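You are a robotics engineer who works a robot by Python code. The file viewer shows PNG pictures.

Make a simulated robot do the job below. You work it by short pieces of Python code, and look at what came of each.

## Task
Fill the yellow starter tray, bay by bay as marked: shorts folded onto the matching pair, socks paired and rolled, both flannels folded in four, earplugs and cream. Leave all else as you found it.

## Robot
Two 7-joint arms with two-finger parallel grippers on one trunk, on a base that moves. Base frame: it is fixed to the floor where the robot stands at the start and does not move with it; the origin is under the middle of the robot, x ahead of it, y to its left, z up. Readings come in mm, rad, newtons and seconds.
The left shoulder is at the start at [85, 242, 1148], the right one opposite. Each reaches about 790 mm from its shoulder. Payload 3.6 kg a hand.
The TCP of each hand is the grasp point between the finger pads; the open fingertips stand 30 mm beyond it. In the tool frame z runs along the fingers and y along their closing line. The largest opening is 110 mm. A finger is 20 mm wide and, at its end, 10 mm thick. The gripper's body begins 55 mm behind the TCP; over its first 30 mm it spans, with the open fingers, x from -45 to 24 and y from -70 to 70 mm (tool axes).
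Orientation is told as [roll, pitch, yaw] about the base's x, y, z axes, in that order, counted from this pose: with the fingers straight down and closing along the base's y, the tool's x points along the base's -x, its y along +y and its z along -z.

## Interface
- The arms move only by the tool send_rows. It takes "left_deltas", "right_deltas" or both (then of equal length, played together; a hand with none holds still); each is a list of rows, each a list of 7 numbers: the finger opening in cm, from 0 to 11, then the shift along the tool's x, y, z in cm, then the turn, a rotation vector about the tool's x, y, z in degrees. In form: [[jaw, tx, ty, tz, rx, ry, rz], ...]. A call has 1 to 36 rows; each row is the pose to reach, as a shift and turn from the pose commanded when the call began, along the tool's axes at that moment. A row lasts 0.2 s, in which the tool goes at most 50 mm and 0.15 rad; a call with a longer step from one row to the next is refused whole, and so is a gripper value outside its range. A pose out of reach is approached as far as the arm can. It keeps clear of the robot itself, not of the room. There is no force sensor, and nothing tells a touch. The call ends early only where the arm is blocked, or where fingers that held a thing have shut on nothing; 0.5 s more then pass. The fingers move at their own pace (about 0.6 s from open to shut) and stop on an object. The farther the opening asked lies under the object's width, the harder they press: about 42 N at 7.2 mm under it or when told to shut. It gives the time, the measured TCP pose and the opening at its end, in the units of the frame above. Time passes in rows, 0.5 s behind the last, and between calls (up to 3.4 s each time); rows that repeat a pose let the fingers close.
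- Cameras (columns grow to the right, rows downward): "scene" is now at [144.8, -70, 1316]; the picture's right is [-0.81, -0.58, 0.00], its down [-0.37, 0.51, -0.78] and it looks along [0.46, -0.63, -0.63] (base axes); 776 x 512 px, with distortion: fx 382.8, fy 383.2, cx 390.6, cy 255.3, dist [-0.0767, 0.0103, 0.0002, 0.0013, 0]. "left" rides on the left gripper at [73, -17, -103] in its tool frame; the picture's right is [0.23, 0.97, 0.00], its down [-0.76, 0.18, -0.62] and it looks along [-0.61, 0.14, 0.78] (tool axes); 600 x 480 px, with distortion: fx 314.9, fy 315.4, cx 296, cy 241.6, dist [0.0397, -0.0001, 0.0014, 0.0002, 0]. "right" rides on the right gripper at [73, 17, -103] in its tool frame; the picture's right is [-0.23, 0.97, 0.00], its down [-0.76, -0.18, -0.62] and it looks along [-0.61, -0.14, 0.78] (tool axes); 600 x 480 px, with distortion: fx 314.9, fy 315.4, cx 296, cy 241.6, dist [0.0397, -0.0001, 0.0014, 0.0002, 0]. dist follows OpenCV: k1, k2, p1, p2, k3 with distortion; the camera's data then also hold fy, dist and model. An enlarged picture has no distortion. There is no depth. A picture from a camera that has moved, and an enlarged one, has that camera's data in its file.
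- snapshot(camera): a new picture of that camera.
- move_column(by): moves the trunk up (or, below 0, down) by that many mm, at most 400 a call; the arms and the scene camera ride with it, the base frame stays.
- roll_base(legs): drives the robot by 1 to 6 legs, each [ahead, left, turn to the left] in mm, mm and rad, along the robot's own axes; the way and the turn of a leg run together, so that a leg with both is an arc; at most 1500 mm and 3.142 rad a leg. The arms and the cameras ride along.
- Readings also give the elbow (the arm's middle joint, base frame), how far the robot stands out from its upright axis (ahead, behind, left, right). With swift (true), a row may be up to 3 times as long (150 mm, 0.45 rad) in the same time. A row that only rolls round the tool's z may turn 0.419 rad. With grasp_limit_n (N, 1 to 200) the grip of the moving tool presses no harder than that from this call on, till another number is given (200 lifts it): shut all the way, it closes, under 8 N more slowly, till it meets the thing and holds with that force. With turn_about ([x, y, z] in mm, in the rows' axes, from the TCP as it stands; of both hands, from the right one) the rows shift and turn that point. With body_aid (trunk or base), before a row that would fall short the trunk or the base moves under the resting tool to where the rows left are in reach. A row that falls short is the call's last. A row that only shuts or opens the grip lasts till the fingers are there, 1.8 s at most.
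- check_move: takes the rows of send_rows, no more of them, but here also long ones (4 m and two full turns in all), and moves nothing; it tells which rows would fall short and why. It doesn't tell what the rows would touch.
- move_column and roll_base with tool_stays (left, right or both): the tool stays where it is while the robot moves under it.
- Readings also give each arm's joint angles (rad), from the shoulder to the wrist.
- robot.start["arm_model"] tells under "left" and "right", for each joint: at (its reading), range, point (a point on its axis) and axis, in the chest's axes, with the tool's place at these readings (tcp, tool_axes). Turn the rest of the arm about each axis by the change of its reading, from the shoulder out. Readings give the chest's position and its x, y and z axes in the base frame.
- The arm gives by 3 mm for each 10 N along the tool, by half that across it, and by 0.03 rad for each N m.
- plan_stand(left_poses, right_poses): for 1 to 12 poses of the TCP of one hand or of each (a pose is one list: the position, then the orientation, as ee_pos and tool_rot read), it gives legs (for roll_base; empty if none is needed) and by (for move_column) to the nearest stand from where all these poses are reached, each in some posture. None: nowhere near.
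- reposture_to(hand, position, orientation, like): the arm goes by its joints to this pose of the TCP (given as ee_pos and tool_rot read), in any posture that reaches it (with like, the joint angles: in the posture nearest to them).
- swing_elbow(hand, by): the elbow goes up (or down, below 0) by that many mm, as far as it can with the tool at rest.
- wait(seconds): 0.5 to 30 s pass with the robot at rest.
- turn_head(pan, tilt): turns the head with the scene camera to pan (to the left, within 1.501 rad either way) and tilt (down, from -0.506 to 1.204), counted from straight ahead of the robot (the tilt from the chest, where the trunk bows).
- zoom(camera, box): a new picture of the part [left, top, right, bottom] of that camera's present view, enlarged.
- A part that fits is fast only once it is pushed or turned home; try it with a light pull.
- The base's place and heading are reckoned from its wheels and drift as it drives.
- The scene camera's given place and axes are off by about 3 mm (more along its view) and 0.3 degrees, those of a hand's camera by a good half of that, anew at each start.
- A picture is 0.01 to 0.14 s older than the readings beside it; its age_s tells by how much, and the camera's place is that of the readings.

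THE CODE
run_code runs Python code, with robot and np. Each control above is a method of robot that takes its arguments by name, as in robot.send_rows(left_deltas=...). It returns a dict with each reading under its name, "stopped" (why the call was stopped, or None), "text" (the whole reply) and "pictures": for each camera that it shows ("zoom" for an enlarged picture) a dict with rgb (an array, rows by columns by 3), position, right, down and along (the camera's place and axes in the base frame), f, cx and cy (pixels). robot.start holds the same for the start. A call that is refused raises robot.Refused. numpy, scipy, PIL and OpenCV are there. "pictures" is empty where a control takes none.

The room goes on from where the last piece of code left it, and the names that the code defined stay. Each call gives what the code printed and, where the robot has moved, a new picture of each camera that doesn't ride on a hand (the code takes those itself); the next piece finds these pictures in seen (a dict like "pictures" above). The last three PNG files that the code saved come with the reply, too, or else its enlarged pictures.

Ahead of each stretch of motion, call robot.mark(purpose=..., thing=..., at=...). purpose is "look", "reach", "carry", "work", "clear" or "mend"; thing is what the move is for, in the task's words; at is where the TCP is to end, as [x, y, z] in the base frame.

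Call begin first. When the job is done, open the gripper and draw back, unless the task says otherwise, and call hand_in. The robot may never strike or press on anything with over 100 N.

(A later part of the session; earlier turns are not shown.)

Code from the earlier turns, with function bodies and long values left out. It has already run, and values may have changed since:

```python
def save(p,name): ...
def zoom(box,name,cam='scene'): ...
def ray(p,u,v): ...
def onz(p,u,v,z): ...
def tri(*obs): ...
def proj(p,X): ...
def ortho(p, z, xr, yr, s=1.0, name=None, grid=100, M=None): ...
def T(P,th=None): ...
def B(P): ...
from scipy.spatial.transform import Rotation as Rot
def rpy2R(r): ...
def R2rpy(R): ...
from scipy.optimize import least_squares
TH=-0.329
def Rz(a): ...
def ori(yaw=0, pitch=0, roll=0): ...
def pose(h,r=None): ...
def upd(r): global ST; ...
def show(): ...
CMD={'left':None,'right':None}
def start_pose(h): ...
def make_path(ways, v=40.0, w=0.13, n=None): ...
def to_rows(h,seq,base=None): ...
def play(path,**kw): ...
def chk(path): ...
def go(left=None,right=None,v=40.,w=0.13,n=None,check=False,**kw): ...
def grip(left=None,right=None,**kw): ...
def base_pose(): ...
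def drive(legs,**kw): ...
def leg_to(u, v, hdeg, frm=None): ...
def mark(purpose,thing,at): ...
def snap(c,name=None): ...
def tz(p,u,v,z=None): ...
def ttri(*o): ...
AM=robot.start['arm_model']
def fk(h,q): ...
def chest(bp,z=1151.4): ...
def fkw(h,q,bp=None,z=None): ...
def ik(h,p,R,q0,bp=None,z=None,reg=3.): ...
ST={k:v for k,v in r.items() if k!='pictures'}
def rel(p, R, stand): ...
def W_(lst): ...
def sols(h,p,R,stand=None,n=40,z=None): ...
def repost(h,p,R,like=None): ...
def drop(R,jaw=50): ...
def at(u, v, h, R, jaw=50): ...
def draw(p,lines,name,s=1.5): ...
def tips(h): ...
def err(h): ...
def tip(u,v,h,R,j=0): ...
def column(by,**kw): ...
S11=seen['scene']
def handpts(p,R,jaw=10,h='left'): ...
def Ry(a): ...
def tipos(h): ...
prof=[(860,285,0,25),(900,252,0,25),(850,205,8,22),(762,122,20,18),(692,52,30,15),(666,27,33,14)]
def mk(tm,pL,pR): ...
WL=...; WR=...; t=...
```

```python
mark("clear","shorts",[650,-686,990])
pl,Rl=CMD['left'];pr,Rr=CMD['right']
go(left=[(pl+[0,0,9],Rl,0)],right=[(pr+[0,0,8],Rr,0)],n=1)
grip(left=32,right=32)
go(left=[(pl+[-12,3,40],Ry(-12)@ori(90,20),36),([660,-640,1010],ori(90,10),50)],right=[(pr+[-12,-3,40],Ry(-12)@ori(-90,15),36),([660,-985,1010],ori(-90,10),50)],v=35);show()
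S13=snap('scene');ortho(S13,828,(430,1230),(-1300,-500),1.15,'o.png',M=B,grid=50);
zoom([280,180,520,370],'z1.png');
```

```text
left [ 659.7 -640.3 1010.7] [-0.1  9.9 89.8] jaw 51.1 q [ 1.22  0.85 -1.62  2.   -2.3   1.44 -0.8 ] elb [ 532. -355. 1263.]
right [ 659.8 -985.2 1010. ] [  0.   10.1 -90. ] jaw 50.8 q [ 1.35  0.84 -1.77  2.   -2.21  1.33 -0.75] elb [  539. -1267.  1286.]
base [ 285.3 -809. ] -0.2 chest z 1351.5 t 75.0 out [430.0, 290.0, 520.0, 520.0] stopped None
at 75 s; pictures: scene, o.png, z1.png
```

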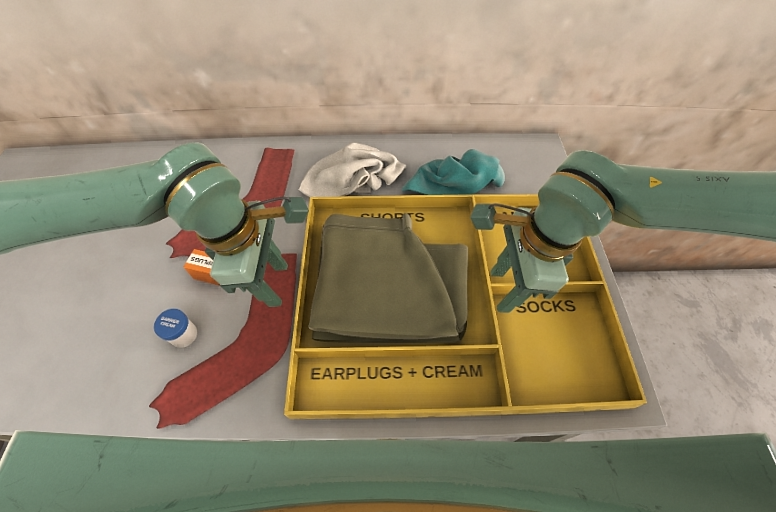

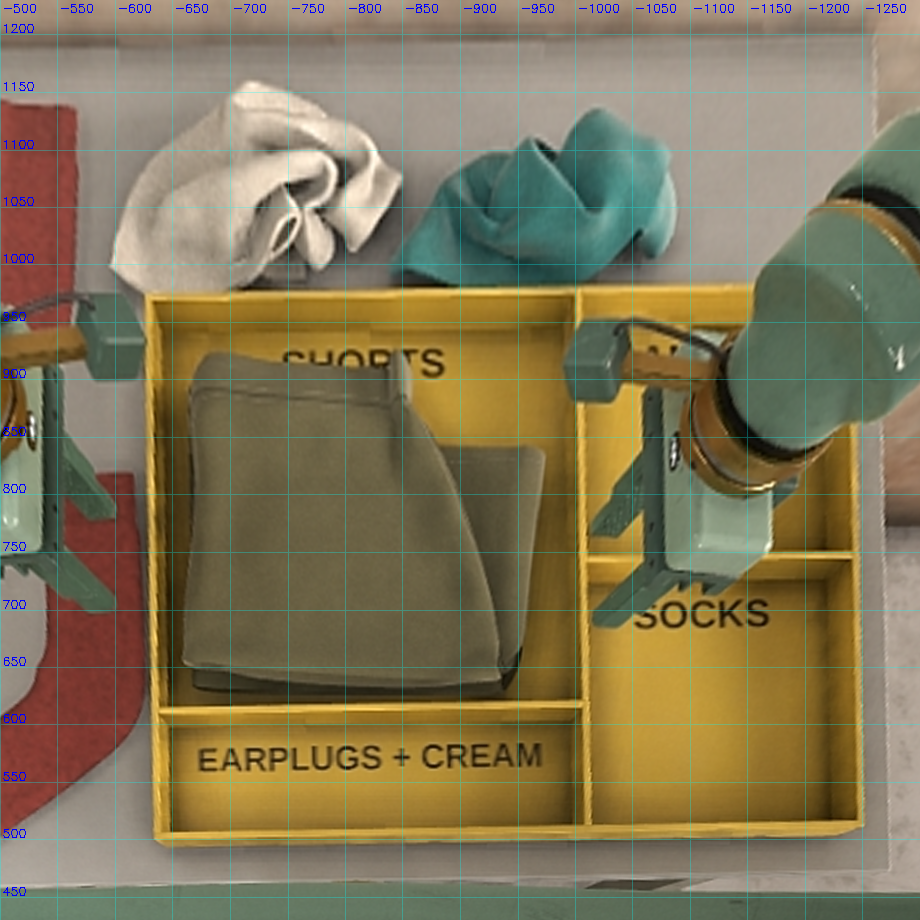

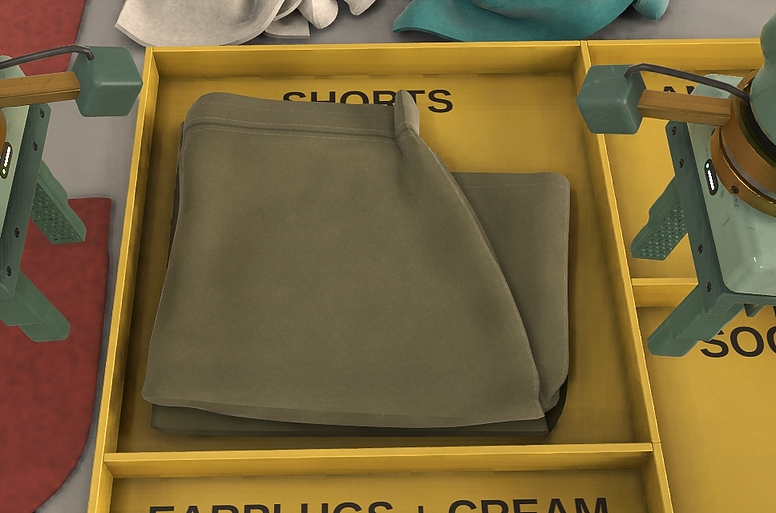

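```python
for q5 in [-2.8,-1,1,2.8]:
    q=np.array([0.6,0.3,-0.9,1.2,q5,0,0]);p,R,pts=fkw('left',q,(0,0,0),1351)
    print(p.round(1),R[:,2].round(3),((pts[5]-pts[3])/np.linalg.norm(pts[5]-pts[3])).round(3),R[:,0].round(2))
for q7 in [0,1]:
    q=np.array([0.6,0.3,-0.9,1.2,0,0,q7]);print(fkw('left',q,(0,0,0),1351)[1][:,0].round(2))
def winder(p,z=1351,tilt=0,h='left',q0=(0.6,0.3,-0.9,1.2),bp=(0,0,0)):
    lo,hi=np.array(AM[h]['range']).T
    def f(x):
        a,R,_=fkw(h,np.r_[x,0,0,0],bp,z);return np.r_[a-p,300*(R[2,2]-np.sin(np.radians(tilt)))]
    s=least_squares(f,q0,bounds=(lo[:4]+.05,hi[:4]-.05));a,R,pts=fkw(h,np.r_[s.x,0,0,0],bp,z)
    return s.x.round(3),round(np.linalg.norm(s.fun),1),R[:,2].round(2),pts[3].round()
for p in [(480,0,1100),(480,0,1150),(450,-30,1120),(450,30,1080),(520,0,1060),(420,0,1150)]:
    print(p,winder(np.array(p,float)))
ortho(S11,803,(440,1230),(-680,-250),1.2,'o.png',M=B,grid=50);
```

```text
[593.1  46.  919.3] [ 0.758 -0.59  -0.278] [ 0.766 -0.532 -0.36 ] [ 0.1  -0.32  0.94]
[593.2  46.1 919.2] [ 0.758 -0.59  -0.278] [ 0.766 -0.532 -0.36 ] [ 0.61  0.8  -0.04]
[593.1  46.  919.2] [ 0.758 -0.59  -0.278] [ 0.766 -0.532 -0.36 ] [-0.47 -0.2  -0.86]
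[593.1  46.  919.3] [ 0.758 -0.59  -0.278] [ 0.766 -0.532 -0.36 ] [-0.33 -0.71  0.62]
[ 0.12  0.55 -0.83]
[-0.47 -0.2  -0.86]
(480, 0, 1100) (array([ 0.691,  0.638, -1.1  ,  1.904]), np.float64(0.0), array([ 0.49, -0.87, -0.  ]), array([ 228.,  407., 1122.]))
(480, 0, 1150) (array([ 0.922,  0.721, -1.238,  1.98 ]), np.float64(0.0), array([ 0.41, -0.91, -0.  ]), array([ 264.,  427., 1168.]))
(450, -30, 1120) (array([ 0.826,  0.642, -1.247,  1.961]), np.float64(0.0), array([ 0.37, -0.93, -0.  ]), array([ 254.,  407., 1140.]))
(450, 30, 1080) (array([ 0.453,  0.679, -0.949,  1.992]), np.float64(0.0), array([ 0.55, -0.83,  0.  ]), array([ 172.,  420., 1104.]))
(520, 0, 1060) (array([ 0.552,  0.47 , -0.937,  1.721]), np.float64(0.0), array([ 0.63, -0.78,  0.  ]), array([ 208.,  362., 1085.]))
(420, 0, 1150) (array([ 0.868,  0.795, -1.272,  2.133]), np.float64(0.0), array([ 0.32, -0.95,  0.  ]), array([ 245.,  445., 1169.]))
at 75 s; pictures: o.png
```

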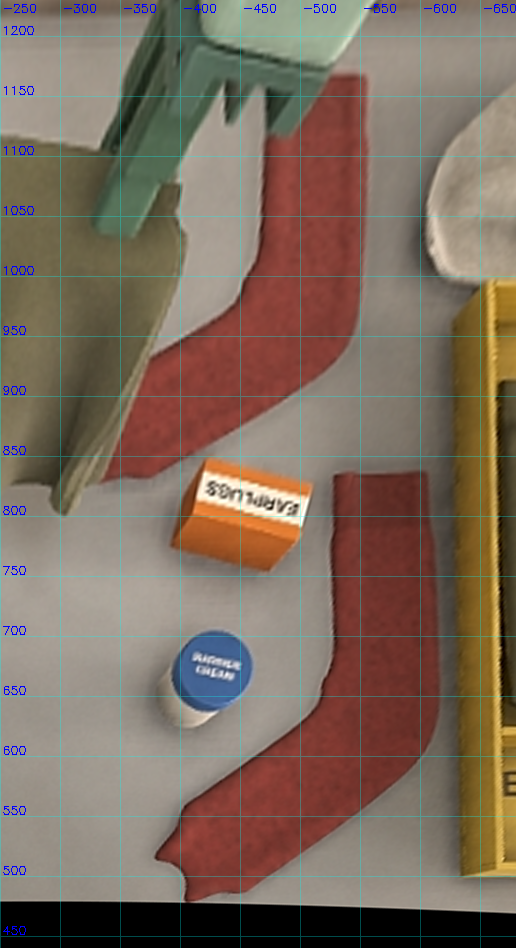

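```python
SD=(290,-170,0)
def Rax(ang_deg,tilt):
    # tip the fingers toward the horizontal direction ang_deg
    a=np.radians(ang_deg);return Rot.from_rotvec(np.radians(tilt)*np.array([np.sin(a),-np.cos(a),0])).as_matrix()
print(Rax(0,30)@[0,0,-1])
def relW(W,S,dz=0): return [(rel(p,R,S)[0]+[0,0,dz],rel(p,R,S)[1],j) for p,R,j in W]
RA=ori(-121);RB=ori(-117)
for tl in [20,35,50]:
    W=[at(800,-340,150,RA,40),at(862,-352,8,RA,40),tip(905,-378,150,Rax(-31,tl/3)@RA),tip(900,-400,450,Rax(-31,tl)@RA),tip(810,-560,430,Rax(-27,tl)@RB),tip(800,-560,370,Rax(-27,tl)@RB),tip(660,-490,190,Rax(-27,tl/2)@RB),tip(525,-420,15,RB),at(600,-480,120,ori(-105),40),at(805,-570,8,ori(-90),40)]
    print(tl);go(right=relW(W,SD,50),check=True)
```

```text
[ 0.5        0.        -0.8660254]
20
56 rows: every row is in reach
35
56 rows: every row is in reach
50
56 rows: every row is in reach
at 75 s; pictures: scene
```

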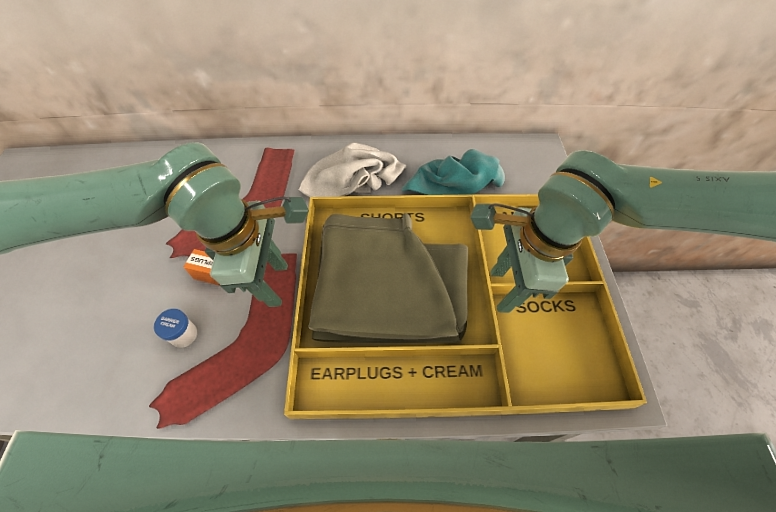

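```python
mark("reach","far sock, its toe",[665,-346,960])
drive([leg_to(*SD)]);column(-50)
upd(robot.turn_head(pan=-0.3,tilt=0.95));show()
S14=snap('scene');ortho(S14,803,(440,1230),(-680,-150),1.2,'o.png',M=B,grid=50);
R8=snap('right','right.png')
```

```text
left [663.7   7.5 960.1] [-0.1 10.  90.1] jaw 51.1 q [ 1.2   0.86 -1.58  2.03 -2.34  1.47 -0.8 ] elb [ 538.  294. 1207.]
right [ 664.5 -337.3  960. ] [  0.   10.1 -89.8] jaw 50.8 q [ 1.26  0.86 -1.64  2.03 -2.3   1.42 -0.78] elb [ 542. -624. 1217.]
base [ 289.2 -164.3] 0.1 chest z 1301.9 t 82.0 out [430.0, 290.0, 520.0, 520.0] stopped None
at 82 s; pictures: scene, o.png, right.png
```

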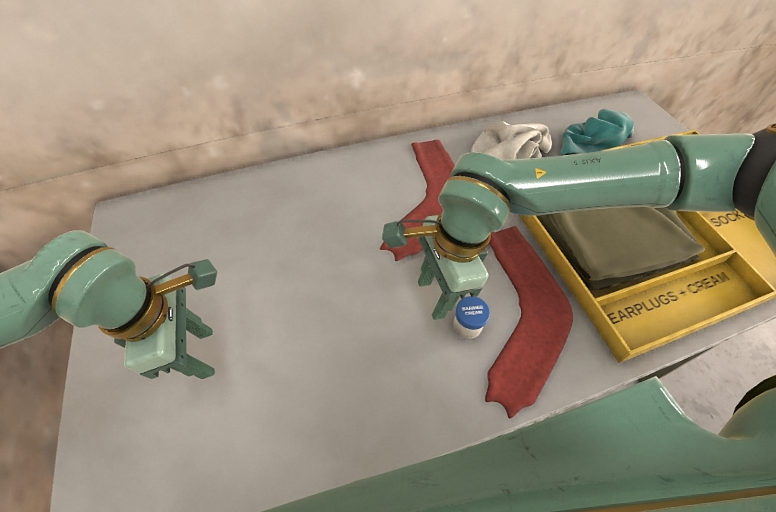

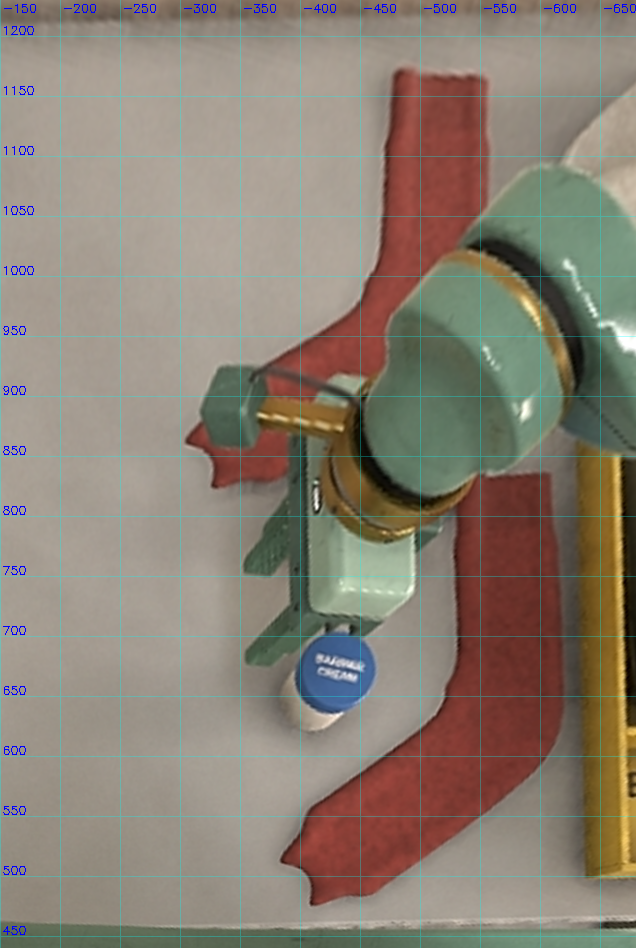

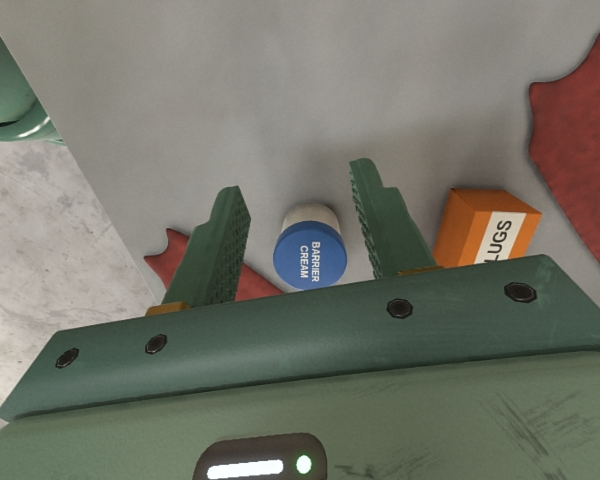

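```python
RA=ori(-120)
go(right=[at(830,-338,95,ori(-114,2),42),at(868,-346,45,RA,40),at(868,-346,10,RA,40)],v=30);show();print(err('right'))
R8=snap('right','right.png')
```

```text
left [663.3   7.9 960. ] [-0.2 10.  90.1] jaw 51.1 q [ 1.2   0.86 -1.58  2.03 -2.34  1.47 -0.8 ] elb [ 538.  295. 1206.]
right [ 869.1 -345.2  841.7] [ 1.000e-01  0.000e+00 -1.203e+02] jaw 37.8 q [ 1.17  0.02 -1.55  0.26 -2.08  1.32 -1.15] elb [ 612. -385. 1161.]
base [ 289.1 -164.3] 0.1 chest z 1301.9 t 84.6 out [650.0, 290.0, 520.0, 300.0] stopped None
[1.1 0.8 1.7]
at 85 s; pictures: scene, right.png
```

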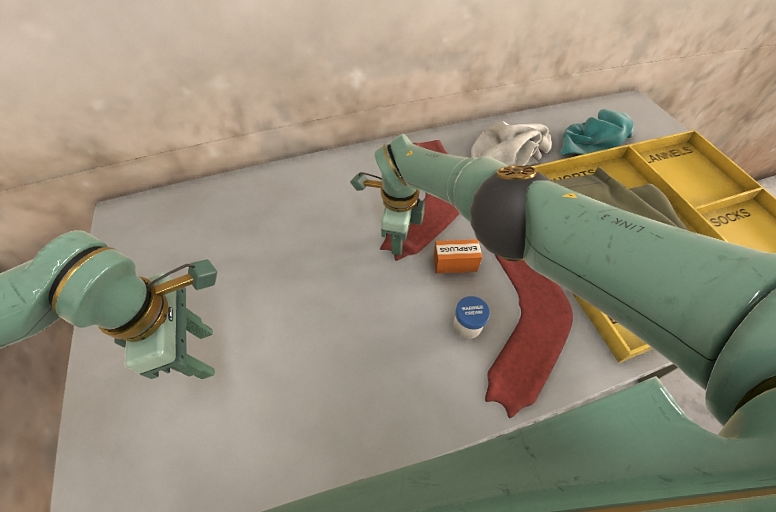

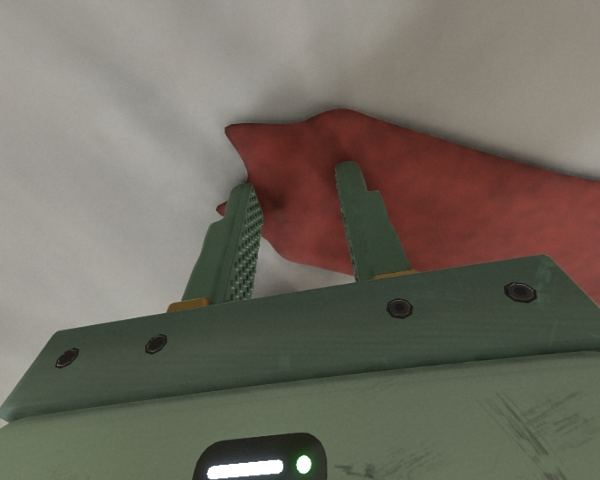

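```python
grip(right=0);print(ST['right_gripper_width'],err('right'))
if ST['right_gripper_width']>2:
    RB=ori(-115.5)
    W=[tip(880,-354,70,Rax(-30,5)@RA),tip(915,-375,200,Rax(-30,15)@RA),tip(925,-410,400,Rax(-30,30)@RA),tip(900,-460,455,Rax(-28,32)@ori(-118)),tip(825,-565,425,Rax(-25,32)@RB)]
    t=go(right=W,v=32,check=True)
    mark("carry","far sock onto the near one",W[-1][0])
    if 'every row' in t: go(right=W,v=32)
    show()
R8=snap('right','right.png');S15=snap('scene')
```

```text
3.5 [1.1 0.8 1.8]
21 rows: every row is in reach
left [663.7   7.7 960. ] [-0.1 10.  90.1] jaw 51.1 q [ 1.21  0.86 -1.57  2.04 -2.34  1.48 -0.8 ] elb [ 537.  295. 1206.]
right [ 811.4 -558.  1255.5] [  31.8    0.2 -115.6] jaw 3.5 q [ 2.07  1.12 -1.75  1.8  -2.39  1.79 -1.01] elb [ 484. -674. 1364.]
base [ 289.2 -164.3] 0.1 chest z 1301.1 t 90.5 out [550.0, 290.0, 520.0, 580.0] stopped None
at 92 s; pictures: scene, right.png
```

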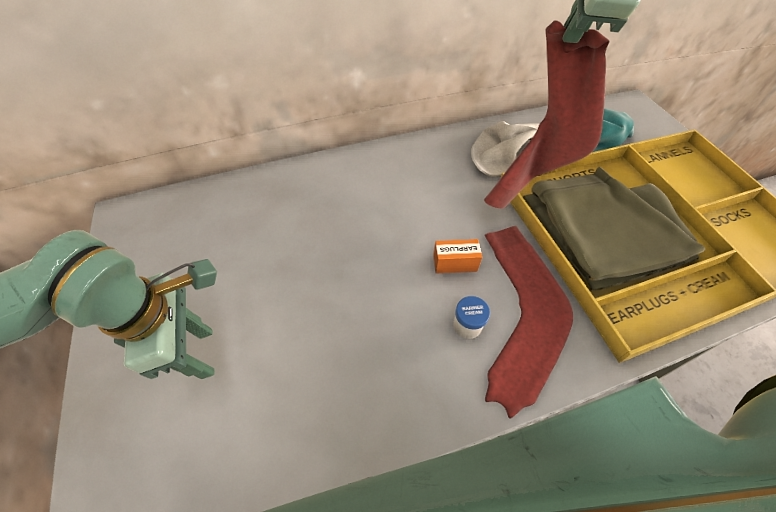

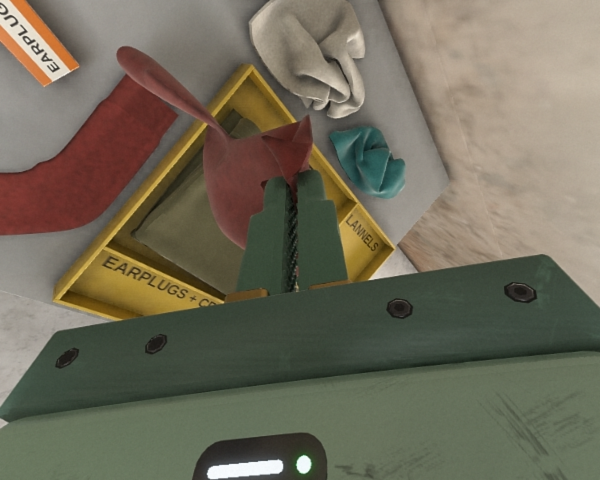

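```python
zs=zoom([440,0,680,240],'z1.png');zr=zoom([90,20,340,270],'z2.png','right')
print(zs['rgb'].shape,zr['rgb'].shape)
```

```text
(513, 776, 3) (479, 600, 3)
at 96 s; pictures: z1.png, z2.png
```

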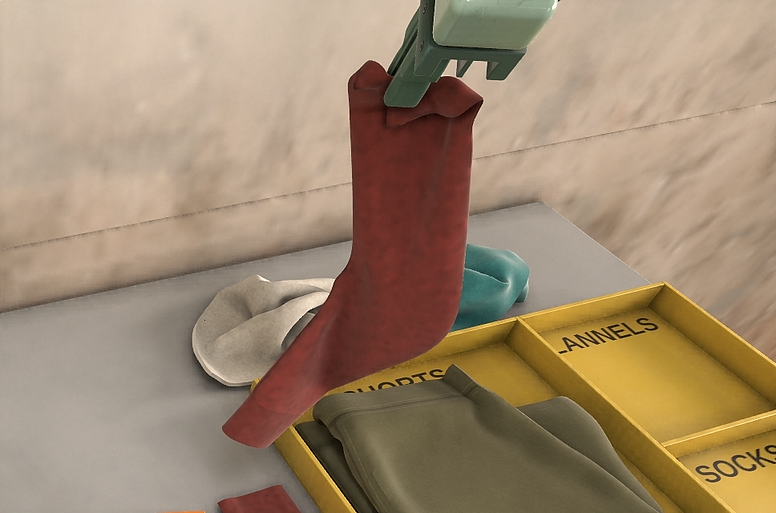

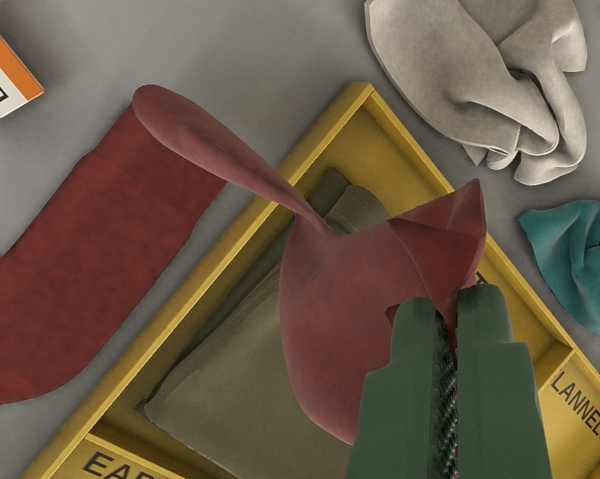

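```python
print('inner corner',ttri((zs,223,430),(zr,138,88)))
print('ankle',ttri((zs,345,270),(zr,331,232)))
for z in [850,870,890,910,930]: print(z,tz(zs,223,430,z),tz(zr,138,88,z),tz(zs,266,446,z),tz(zr,215,172,z))
print(tipos('right'))
```

```text
inner corner (array([ 837.3, -516. ,  914.1]), [0.9, 0.9])
ankle (array([ 838.3, -589.1, 1076.5]), [1.4, 1.4])
850 [ 890.6 -554.9  850. ] [ 841.2 -522.8  850. ] [ 855.5 -588.6  850. ] [ 834.7 -589.5  850. ]
870 [ 874.1 -542.5  870. ] [ 839.8 -520.9  870. ] [ 840.2 -575.2  870. ] [ 833.5 -584.9  870. ]
890 [ 857.6 -530.2  890. ] [ 838.5 -519.1  890. ] [ 824.9 -561.7  890. ] [ 832.4 -580.4  890. ]
910 [ 841.2 -517.8  910. ] [ 837.1 -517.2  910. ] [ 809.7 -548.2  910. ] [ 831.3 -575.9  910. ]
930 [ 824.7 -505.4  930. ] [ 835.7 -515.3  930. ] [ 794.4 -534.7  930. ] [ 830.2 -571.4  930. ]
[ 825.         -565.         1230.34523446]
at 96 s; pictures: none, as the robot has not moved
```

```python
W=[tip(824,-594,375,Rax(-25,30)@RB),tip(785,-574,328,Rax(-25,26)@RB),tip(660,-503,195,Rax(-25,18)@RB)]
t=go(right=W,v=25,check=True)
if 'every row' in t: go(right=W,v=25)
show()
R8=snap('right','right.png');S15=snap('scene');ortho(S15,806,(440,1000),(-680,-250),1.5,'o.png',M=B,grid=50);ortho(R8,812,(440,1000),(-680,-250),1.5,'o2.png',M=B,grid=50);
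```

```text
14 rows: every row is in reach
left [663.7   7.4 960.1] [-0.1 10.  90.1] jaw 51.1 q [ 1.21  0.86 -1.57  2.04 -2.34  1.48 -0.8 ] elb [ 538.  295. 1206.]
right [ 651.2 -498.5 1026.9] [  17.9    0.2 -115.3] jaw 3.5 q [ 1.59  1.32 -1.89  2.34 -2.62  1.56 -0.45] elb [ 437. -701. 1286.]
base [ 289.1 -164.3] 0.1 chest z 1301.1 t 99.6 out [430.0, 290.0, 520.0, 600.0] stopped None
at 100 s; pictures: scene, right.png, o.png, o2.png
```

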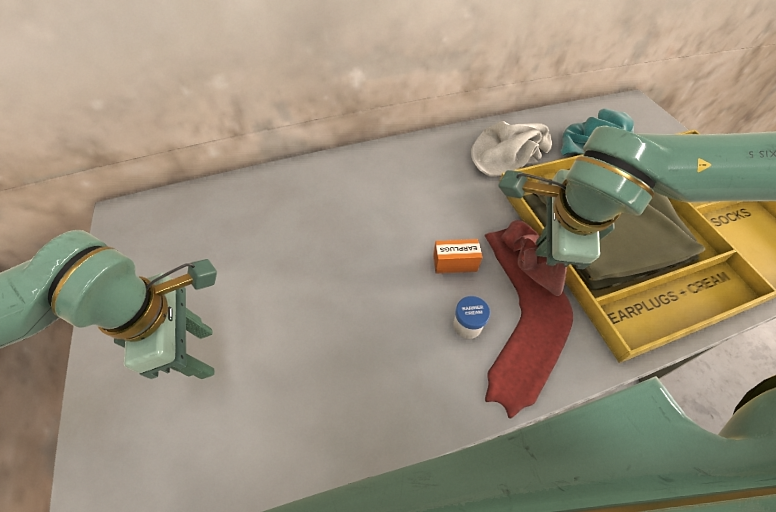

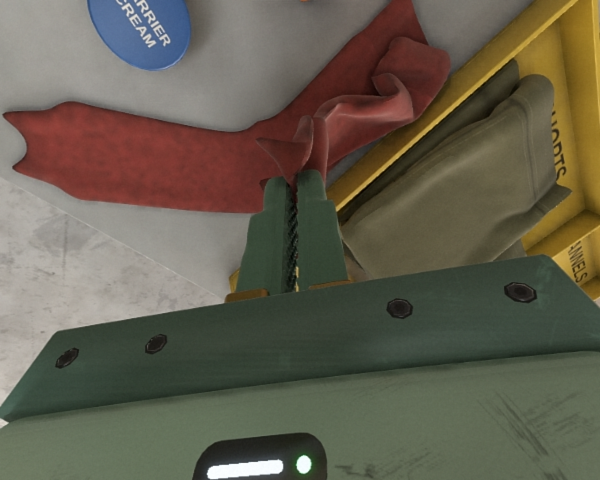

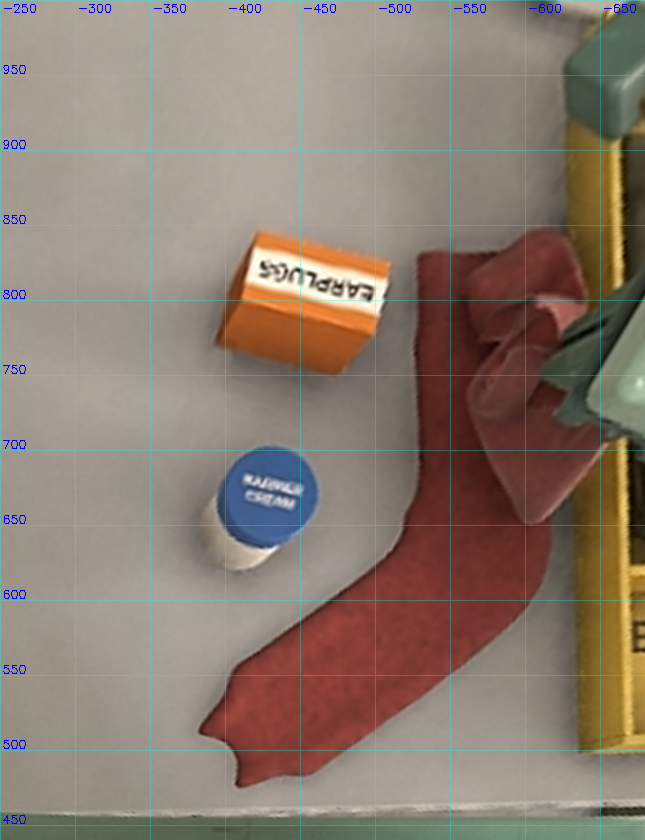

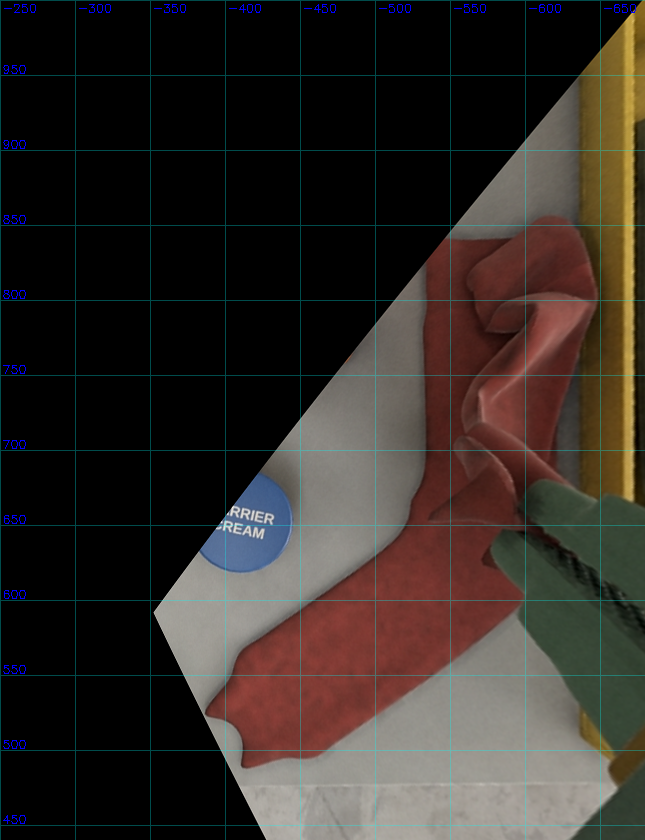

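```python
zs=zoom([470,205,600,310],'z1.png');zr=zoom([250,10,470,200],'z2.png','right')
```

```text
at 100 s; pictures: z1.png, z2.png
```

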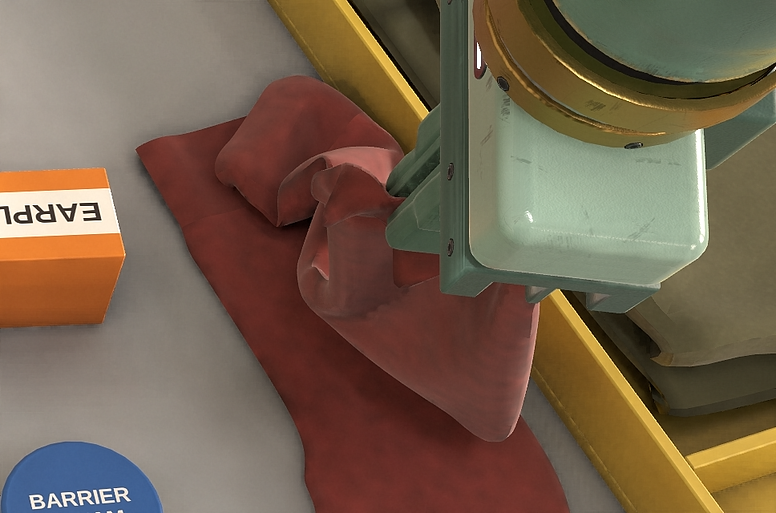

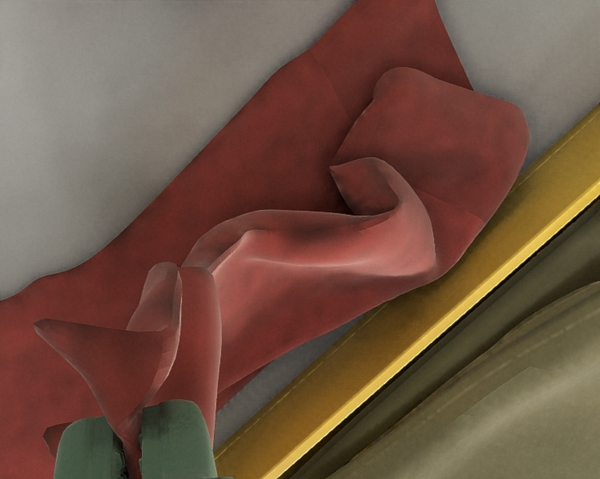

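```python
W=[tip(590,-465,150,Rax(-25,8)@RB),tip(540,-434,70,RB),tip(521,-423,24,RB)]
t=go(right=W,v=22,check=True)
if 'every row' in t: go(right=W,v=22)
show()
R8=snap('right','right.png');S15=snap('scene');ortho(S15,806,(440,1000),(-680,-250),1.5,'o.png',M=B,grid=50);
```

```text
12 rows: every row is in reach
left [663.6   7.5 960.1] [-0.1 10.  90.1] jaw 51.1 q [ 1.2   0.86 -1.58  2.03 -2.34  1.47 -0.8 ] elb [ 538.  295. 1207.]
right [ 521.2 -422.8  854.1] [ 1.000e-01  0.000e+00 -1.155e+02] jaw 3.5 q [ 1.12  1.04 -2.07  2.22 -2.8   1.26  0.02] elb [ 483. -663. 1201.]
base [ 289.1 -164.3] 0.1 chest z 1302.2 t 102.9 out [430.0, 290.0, 520.0, 570.0] stopped None
at 103 s; pictures: scene, right.png, o.png
```

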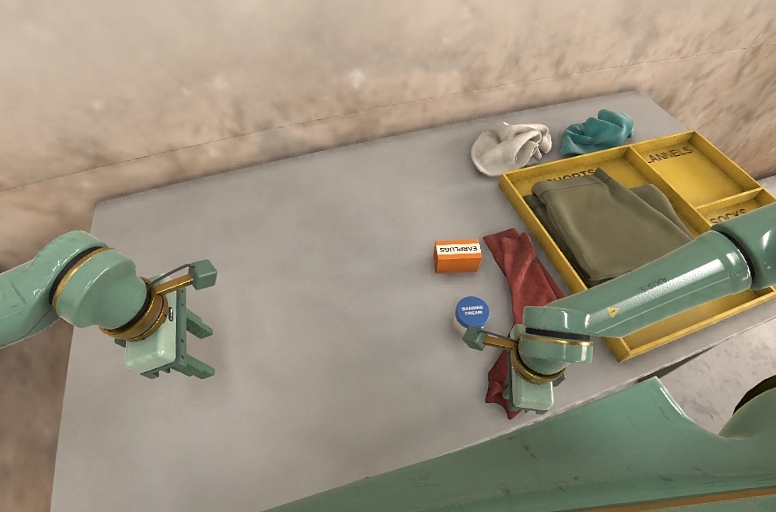

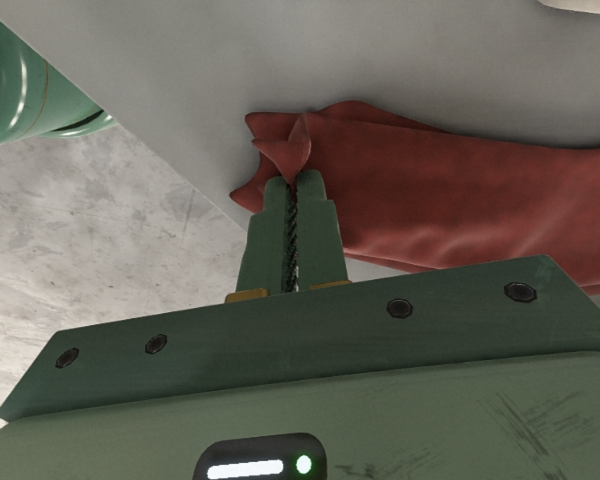

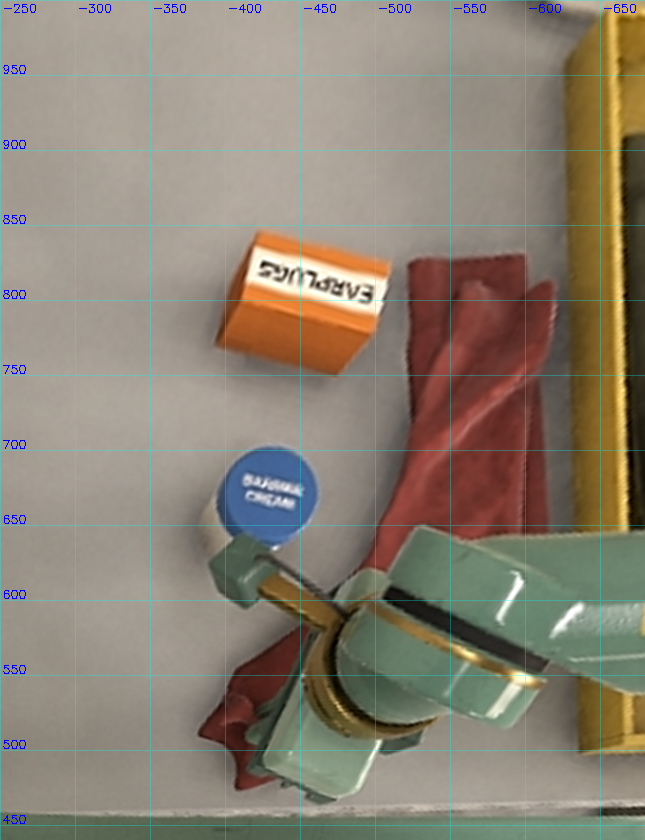

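```python
grip(right=28)
mark("reach","both socks, at the cuffs",[790,-585,930])
W=[at(519,-422,55,RB,32),at(620,-500,125,ori(-105,4),42),at(770,-590,105,ori(-92,8),48)]
go(right=W,v=35);show()
R8=snap('right','right.png');S15=snap('scene');ortho(S15,806,(440,1000),(-680,-250),1.5,'o.png',M=B,grid=50);ortho(R8,814,(440,1000),(-680,-250),1.5,'o2.png',M=B,grid=50);
```

```text
left [663.5   7.4 960.2] [-0.2 10.  90.1] jaw 51.1 q [ 1.21  0.86 -1.58  2.04 -2.34  1.48 -0.8 ] elb [ 538.  294. 1206.]
right [ 770.1 -593.2  935.6] [  0.1   8.2 -92. ] jaw 48.6 q [ 1.46  1.02 -1.9   1.28 -1.7   1.23 -1.69] elb [ 514. -658. 1258.]
base [ 289.1 -164.3] 0.1 chest z 1301.3 t 106.4 out [530.0, 290.0, 520.0, 560.0] stopped None
at 106 s; pictures: scene, right.png, o.png, o2.png
```

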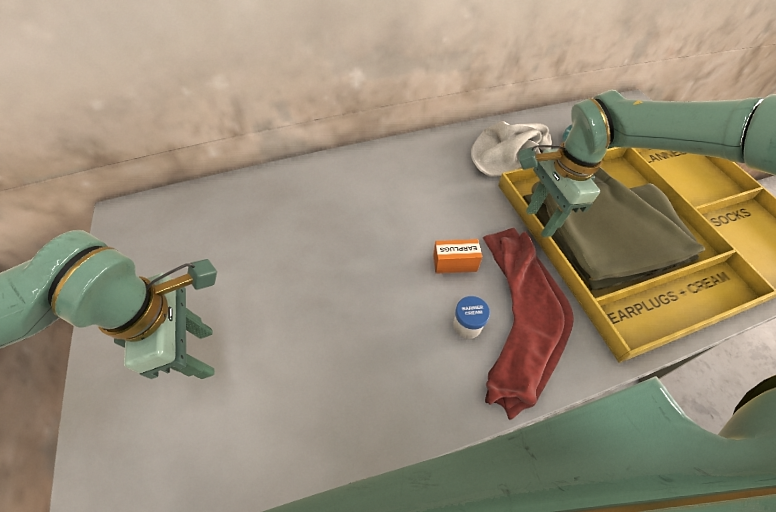

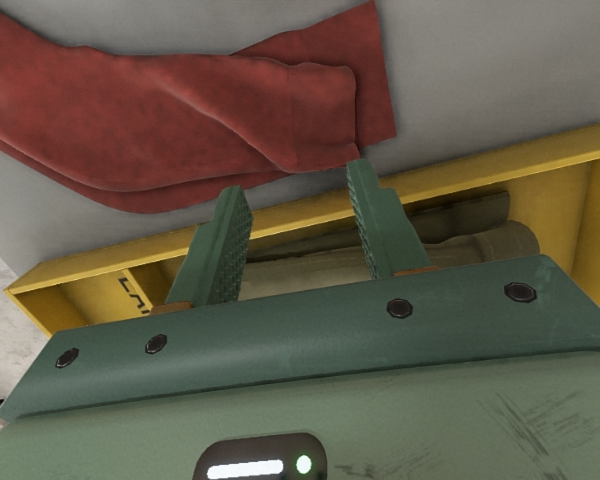

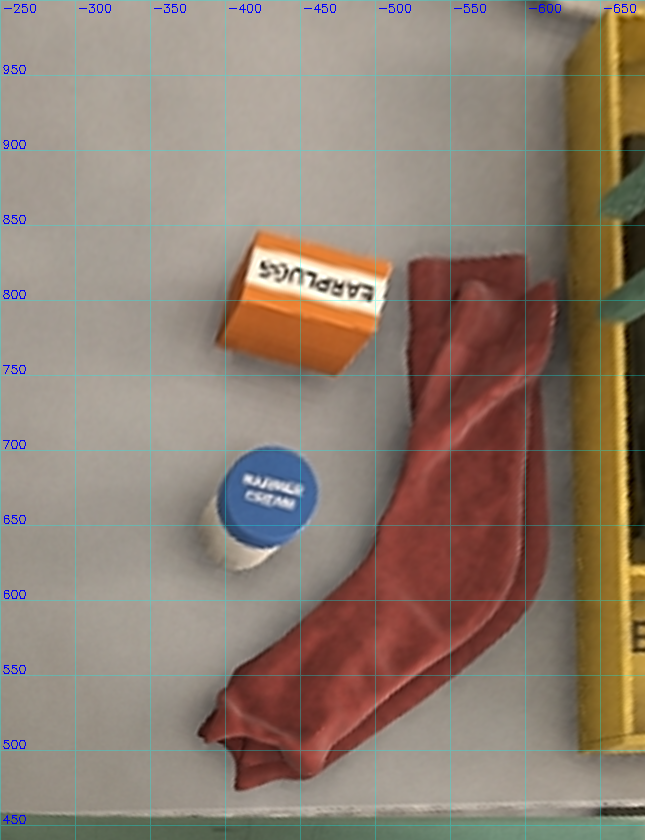

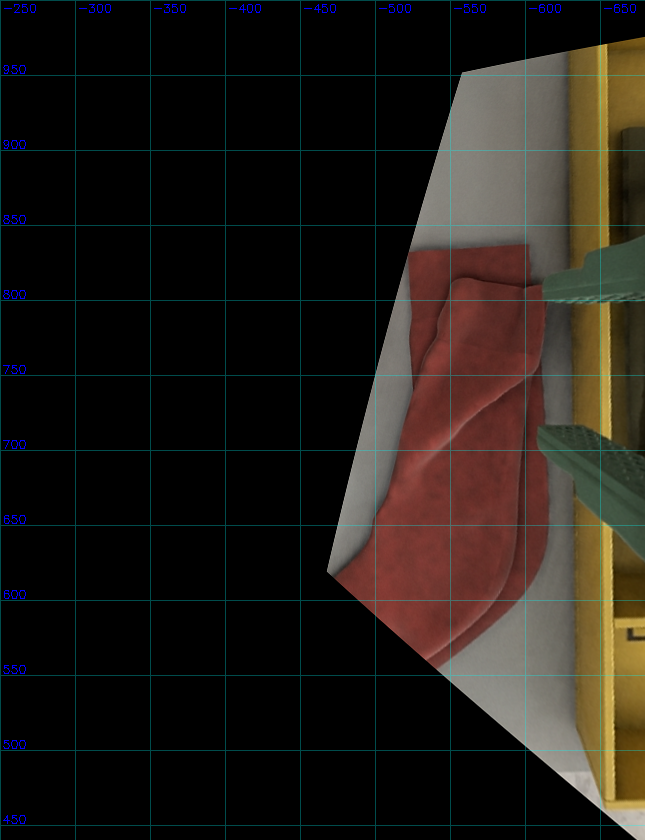

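```python
RC=ori(-95,4)
go(right=[at(778,-574,50,RC,48),at(778,-572,11,RC,48)],v=25);show();print(err('right'))
R8=snap('right','right.png')
```

```text
left [663.3   7.8 960. ] [-0.2 10.  90.1] jaw 51.1 q [ 1.21  0.86 -1.58  2.04 -2.34  1.48 -0.8 ] elb [ 538.  294. 1206.]
right [ 778.9 -573.7  843.9] [  0.    4.2 -95.2] jaw 47.6 q [ 1.25  0.82 -1.88  1.04 -1.7   1.06 -1.58] elb [ 546. -616. 1205.]
base [ 289.2 -164.2] 0.1 chest z 1301.4 t 108.2 out [540.0, 290.0, 520.0, 520.0] stopped None
[1.1 0.4 2.3]
at 108 s; pictures: scene, right.png
```

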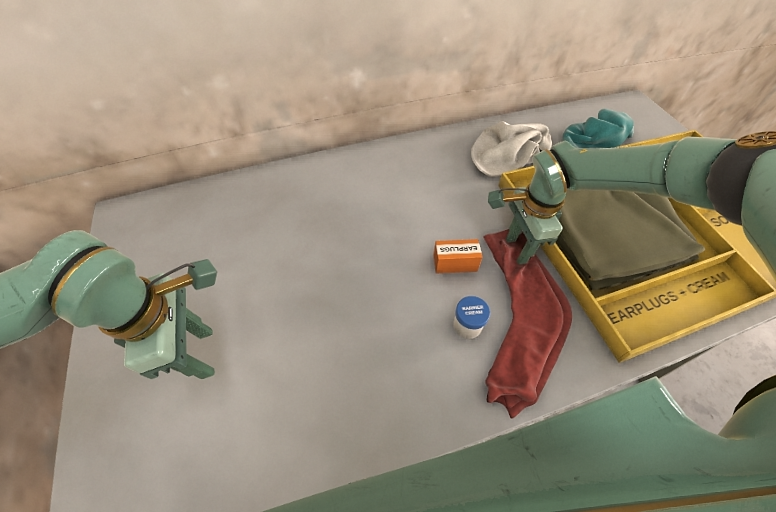

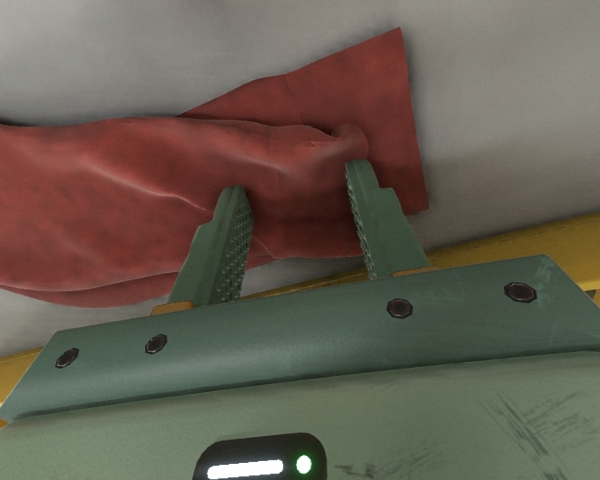

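```python
go(right=[at(778,-572,9,RC,48)],n=1)
grip(right=0);print(ST['right_gripper_width'],err('right'))
R8=snap('right','right.png')
bp=base_pose();zc=ST['chest position'][2]
for p in [(760,-170,1020),(760,-170,1060),(740,-150,1000),(780,-200,1040),(720,-200,1060)]:
    for tl in [0,10]:
        x,e,d,el=winder(np.array(p,float),z=zc,tilt=tl,bp=bp)
        o=[]
        for s in (-1,1):
            R=fkw('left',np.r_[x,s*2.82,0,s*2.96])[1];o.append(np.r_[R[:,0],R[2,1]].round(2))
        print(p,tl,x,e,d,el,o)
```

```text
6.6 [1.6 0.5 3.8]
(760, -170, 1020) 0 [ 0.543  0.562 -1.017  1.863] 0.0 [ 0.54 -0.84  0.  ] [ 488.  223. 1044.] [array([ 0.08,  0.05, -1.  ,  0.09]), array([ 0.75,  0.48, -0.45,  0.89])]
(760, -170, 1020) 10 [ 0.051  0.085 -0.569  1.872] 10.3 [ 0.83 -0.54  0.14] [359.  89. 985.] [array([-0.15, -0.47, -0.87, -0.48]), array([ 0.37,  0.34, -0.87,  0.48])]
(760, -170, 1060) 0 [ 0.742  0.655 -1.15   1.933] 0.0 [ 0.45 -0.89 -0.  ] [ 526.  247. 1081.] [array([ 0.23,  0.12, -0.96,  0.26]), array([ 0.85,  0.43, -0.29,  0.96])]
(760, -170, 1060) 10 [ 0.292  0.369 -0.752  1.933] 0.0 [ 0.67 -0.72  0.17] [ 429.  172. 1004.] [array([ 0.  , -0.23, -0.97, -0.15]), array([ 0.63,  0.43, -0.65,  0.74])]
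(740, -150, 1000) 0 [ 0.341  0.546 -0.881  1.906] 0.0 [ 0.61 -0.79 -0.  ] [ 438.  221. 1026.] [array([-0.03, -0.02, -1.  , -0.04]), array([ 0.65,  0.5 , -0.57,  0.82])]
(740, -150, 1000) 10 [-0.025  0.129 -0.548  1.925] 22.5 [ 0.84 -0.53  0.11] [336. 103. 988.] [array([-0.17, -0.46, -0.87, -0.48]), array([ 0.34,  0.36, -0.87,  0.48])]
(780, -200, 1040) 0 [ 0.73   0.52  -1.139  1.793] 0.0 [ 0.48 -0.88 -0.  ] [ 534.  210. 1062.] [array([ 0.18,  0.1 , -0.98,  0.2 ]), array([ 0.82,  0.45, -0.35,  0.94])]
(780, -200, 1040) 10 [ 0.182  0.08  -0.637  1.793] 0.0 [ 0.79 -0.59  0.17] [399.  86. 986.] [array([-0.13, -0.43, -0.89, -0.42]), array([ 0.44,  0.34, -0.83,  0.53])]
(720, -200, 1060) 0 [ 0.776  0.633 -1.25   1.978] 0.0 [ 0.35 -0.94 -0.  ] [ 533.  240. 1081.] [array([ 0.23,  0.09, -0.97,  0.25]), array([ 0.89,  0.33, -0.31,  0.95])]
(720, -200, 1060) 10 [ 0.288  0.383 -0.85   1.978] 0.0 [ 0.59 -0.79  0.17] [ 426.  174. 1004.] [array([-0.03, -0.24, -0.97, -0.16]), array([ 0.66,  0.36, -0.66,  0.73])]
at 110 s; pictures: scene, right.png
```

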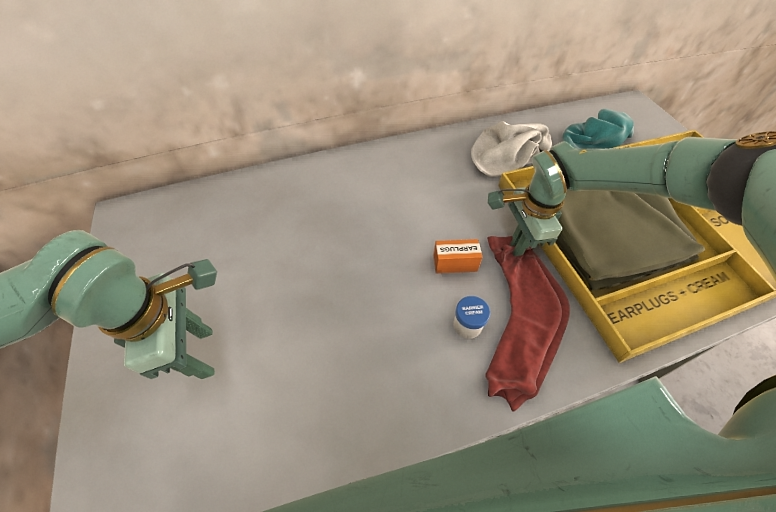

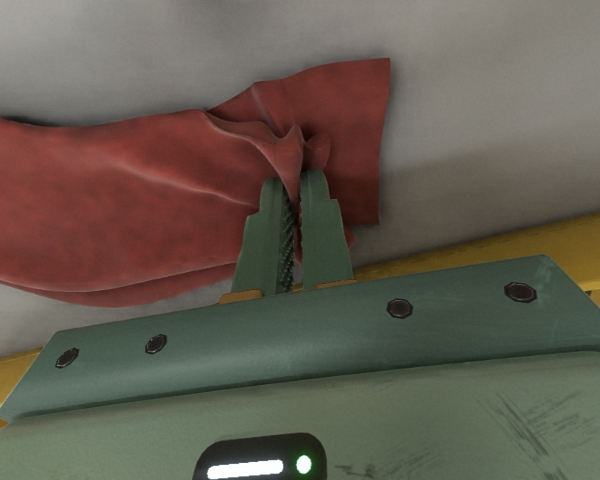

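```python
XW=winder(np.array([760.,-170,1020]),z=zc,tilt=0,bp=bp)[0]
q=np.r_[XW,-2.80,0.0,-2.94];p,R,_=fkw('left',q)
mark("reach","socks, to take the toes for rolling",p)
try:
    repost('left',p,R,q)
except robot.Refused as e: print('refused',e)
show();print(q)
```

```text
left [ 760.1 -169.8 1020.5] [  91.4  -86.9 -148.7] jaw 51.1 q [ 0.57  0.54 -1.08  1.71 -2.88 -0.08 -2.73] elb [ 480.  215. 1061.]
right [ 779.3 -573.5  843.4] [  0.5   4.1 -94.9] jaw 6.6 q [ 1.25  0.82 -1.88  1.04 -1.7   1.05 -1.57] elb [ 545. -616. 1205.]
base [ 289.2 -164.3] 0.1 chest z 1301.8 t 113.0 out [540.0, 290.0, 460.0, 520.0] stopped None
[ 0.543  0.562 -1.017  1.863 -2.8    0.    -2.94 ]
at 113 s; pictures: scene
```

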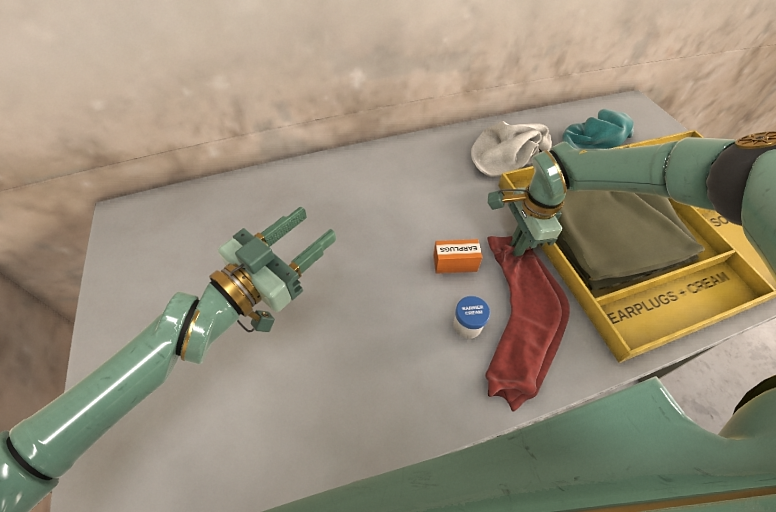

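```python
print(ST['chest position'],ST['chest axes'],T(ST['chest position']))
def fkw(h,q,bp=None,z=None):
    c=T(ST['chest position']);Rc=Rz(-TH)@np.array(ST['chest axes']).T
    if bp is not None:
        b=base_pose();M=Rz(bp[2]-b[2]);c=M@(c-[b[0],b[1],0])+[bp[0],bp[1],0];Rc=M@Rc
    p,R,pts=fk(h,q); return c+Rc@p,Rc@R,c+pts@Rc.T
for h in ['left','right']:
    a,b,pts=fkw(h,ST[h+'_joint angles']);p,R=pose(h);print(a.round(1),p.round(1),np.degrees(Rot.from_matrix(R.T@b).magnitude()).round(2),pts[[1,3,5]].round())
print(ST['left_joint angles'])
```

```text
[242.9, -256.2, 1301.8] [[0.9448, -0.3214, -0.0641], [0.3221, 0.9467, -0.0006], [0.0608, -0.0201, 0.9979]] [ 312.64968674 -163.97872844 1301.8       ]
[ 760.  -169.1 1020.6] [ 760.1 -169.8 1020.5] 0.17 [[ 332.   78. 1301.]
 [ 480.  216. 1061.]
 [ 657.   -9. 1020.]]
[ 779.3 -574.1  844.6] [ 779.3 -573.5  843.4] 0.08 [[ 332. -405. 1301.]
 [ 545. -615. 1206.]
 [ 776. -587. 1034.]]
[0.569, 0.538, -1.084, 1.71, -2.876, -0.082, -2.73]
at 113 s; pictures: none, as the robot has not moved
```

```python
pw,Rw=pose('left');dW=Rw[:,2];print(pw,dW,Rw[:,1])
RH=Rax(33,50)@ori(-57)
W=[tip(760,-563,70,RC),tip(705,-540,210,Rax(0,8)@ori(-92)),tip(690,-510,410,Rax(10,25)@ori(-82)),tip(740,-370,530,Rax(25,42)@ori(-66)),tip(790,-215,590,RH)]
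t=go(right=W,v=30,check=True)
mark("carry","paired socks, to the winding hand",W[-1][0])
if 'every row' in t: go(right=W,v=30)
upd(robot.turn_head(pan=0,tilt=0.6));show()
R8=snap('right','right.png');L8=snap('left','left.png');S15=snap('scene')
```

```text
[ 760.13438918 -169.81063097 1020.5       ] [ 0.53943064 -0.84202903  0.00130131] [0.84077458 0.53871007 0.05375463]
27 rows: every row is in reach
left [ 760.3 -170.5 1019.5] [  90.5  -87.  -147.8] jaw 51.1 q [ 0.57  0.54 -1.09  1.71 -2.88 -0.09 -2.73] elb [ 480.  215. 1061.]
right [ 770.9 -227.3 1417. ] [ 50.   -0.1 -56.8] jaw 5.9 q [ 2.17  0.63 -1.44  1.85 -2.02  1.44 -1.2 ] elb [ 562. -566. 1443.]
base [ 289.2 -164.3] 0.1 chest z 1302.3 t 120.3 out [520.0, 290.0, 460.0, 470.0] stopped None
at 121 s; pictures: scene, right.png, left.png
```

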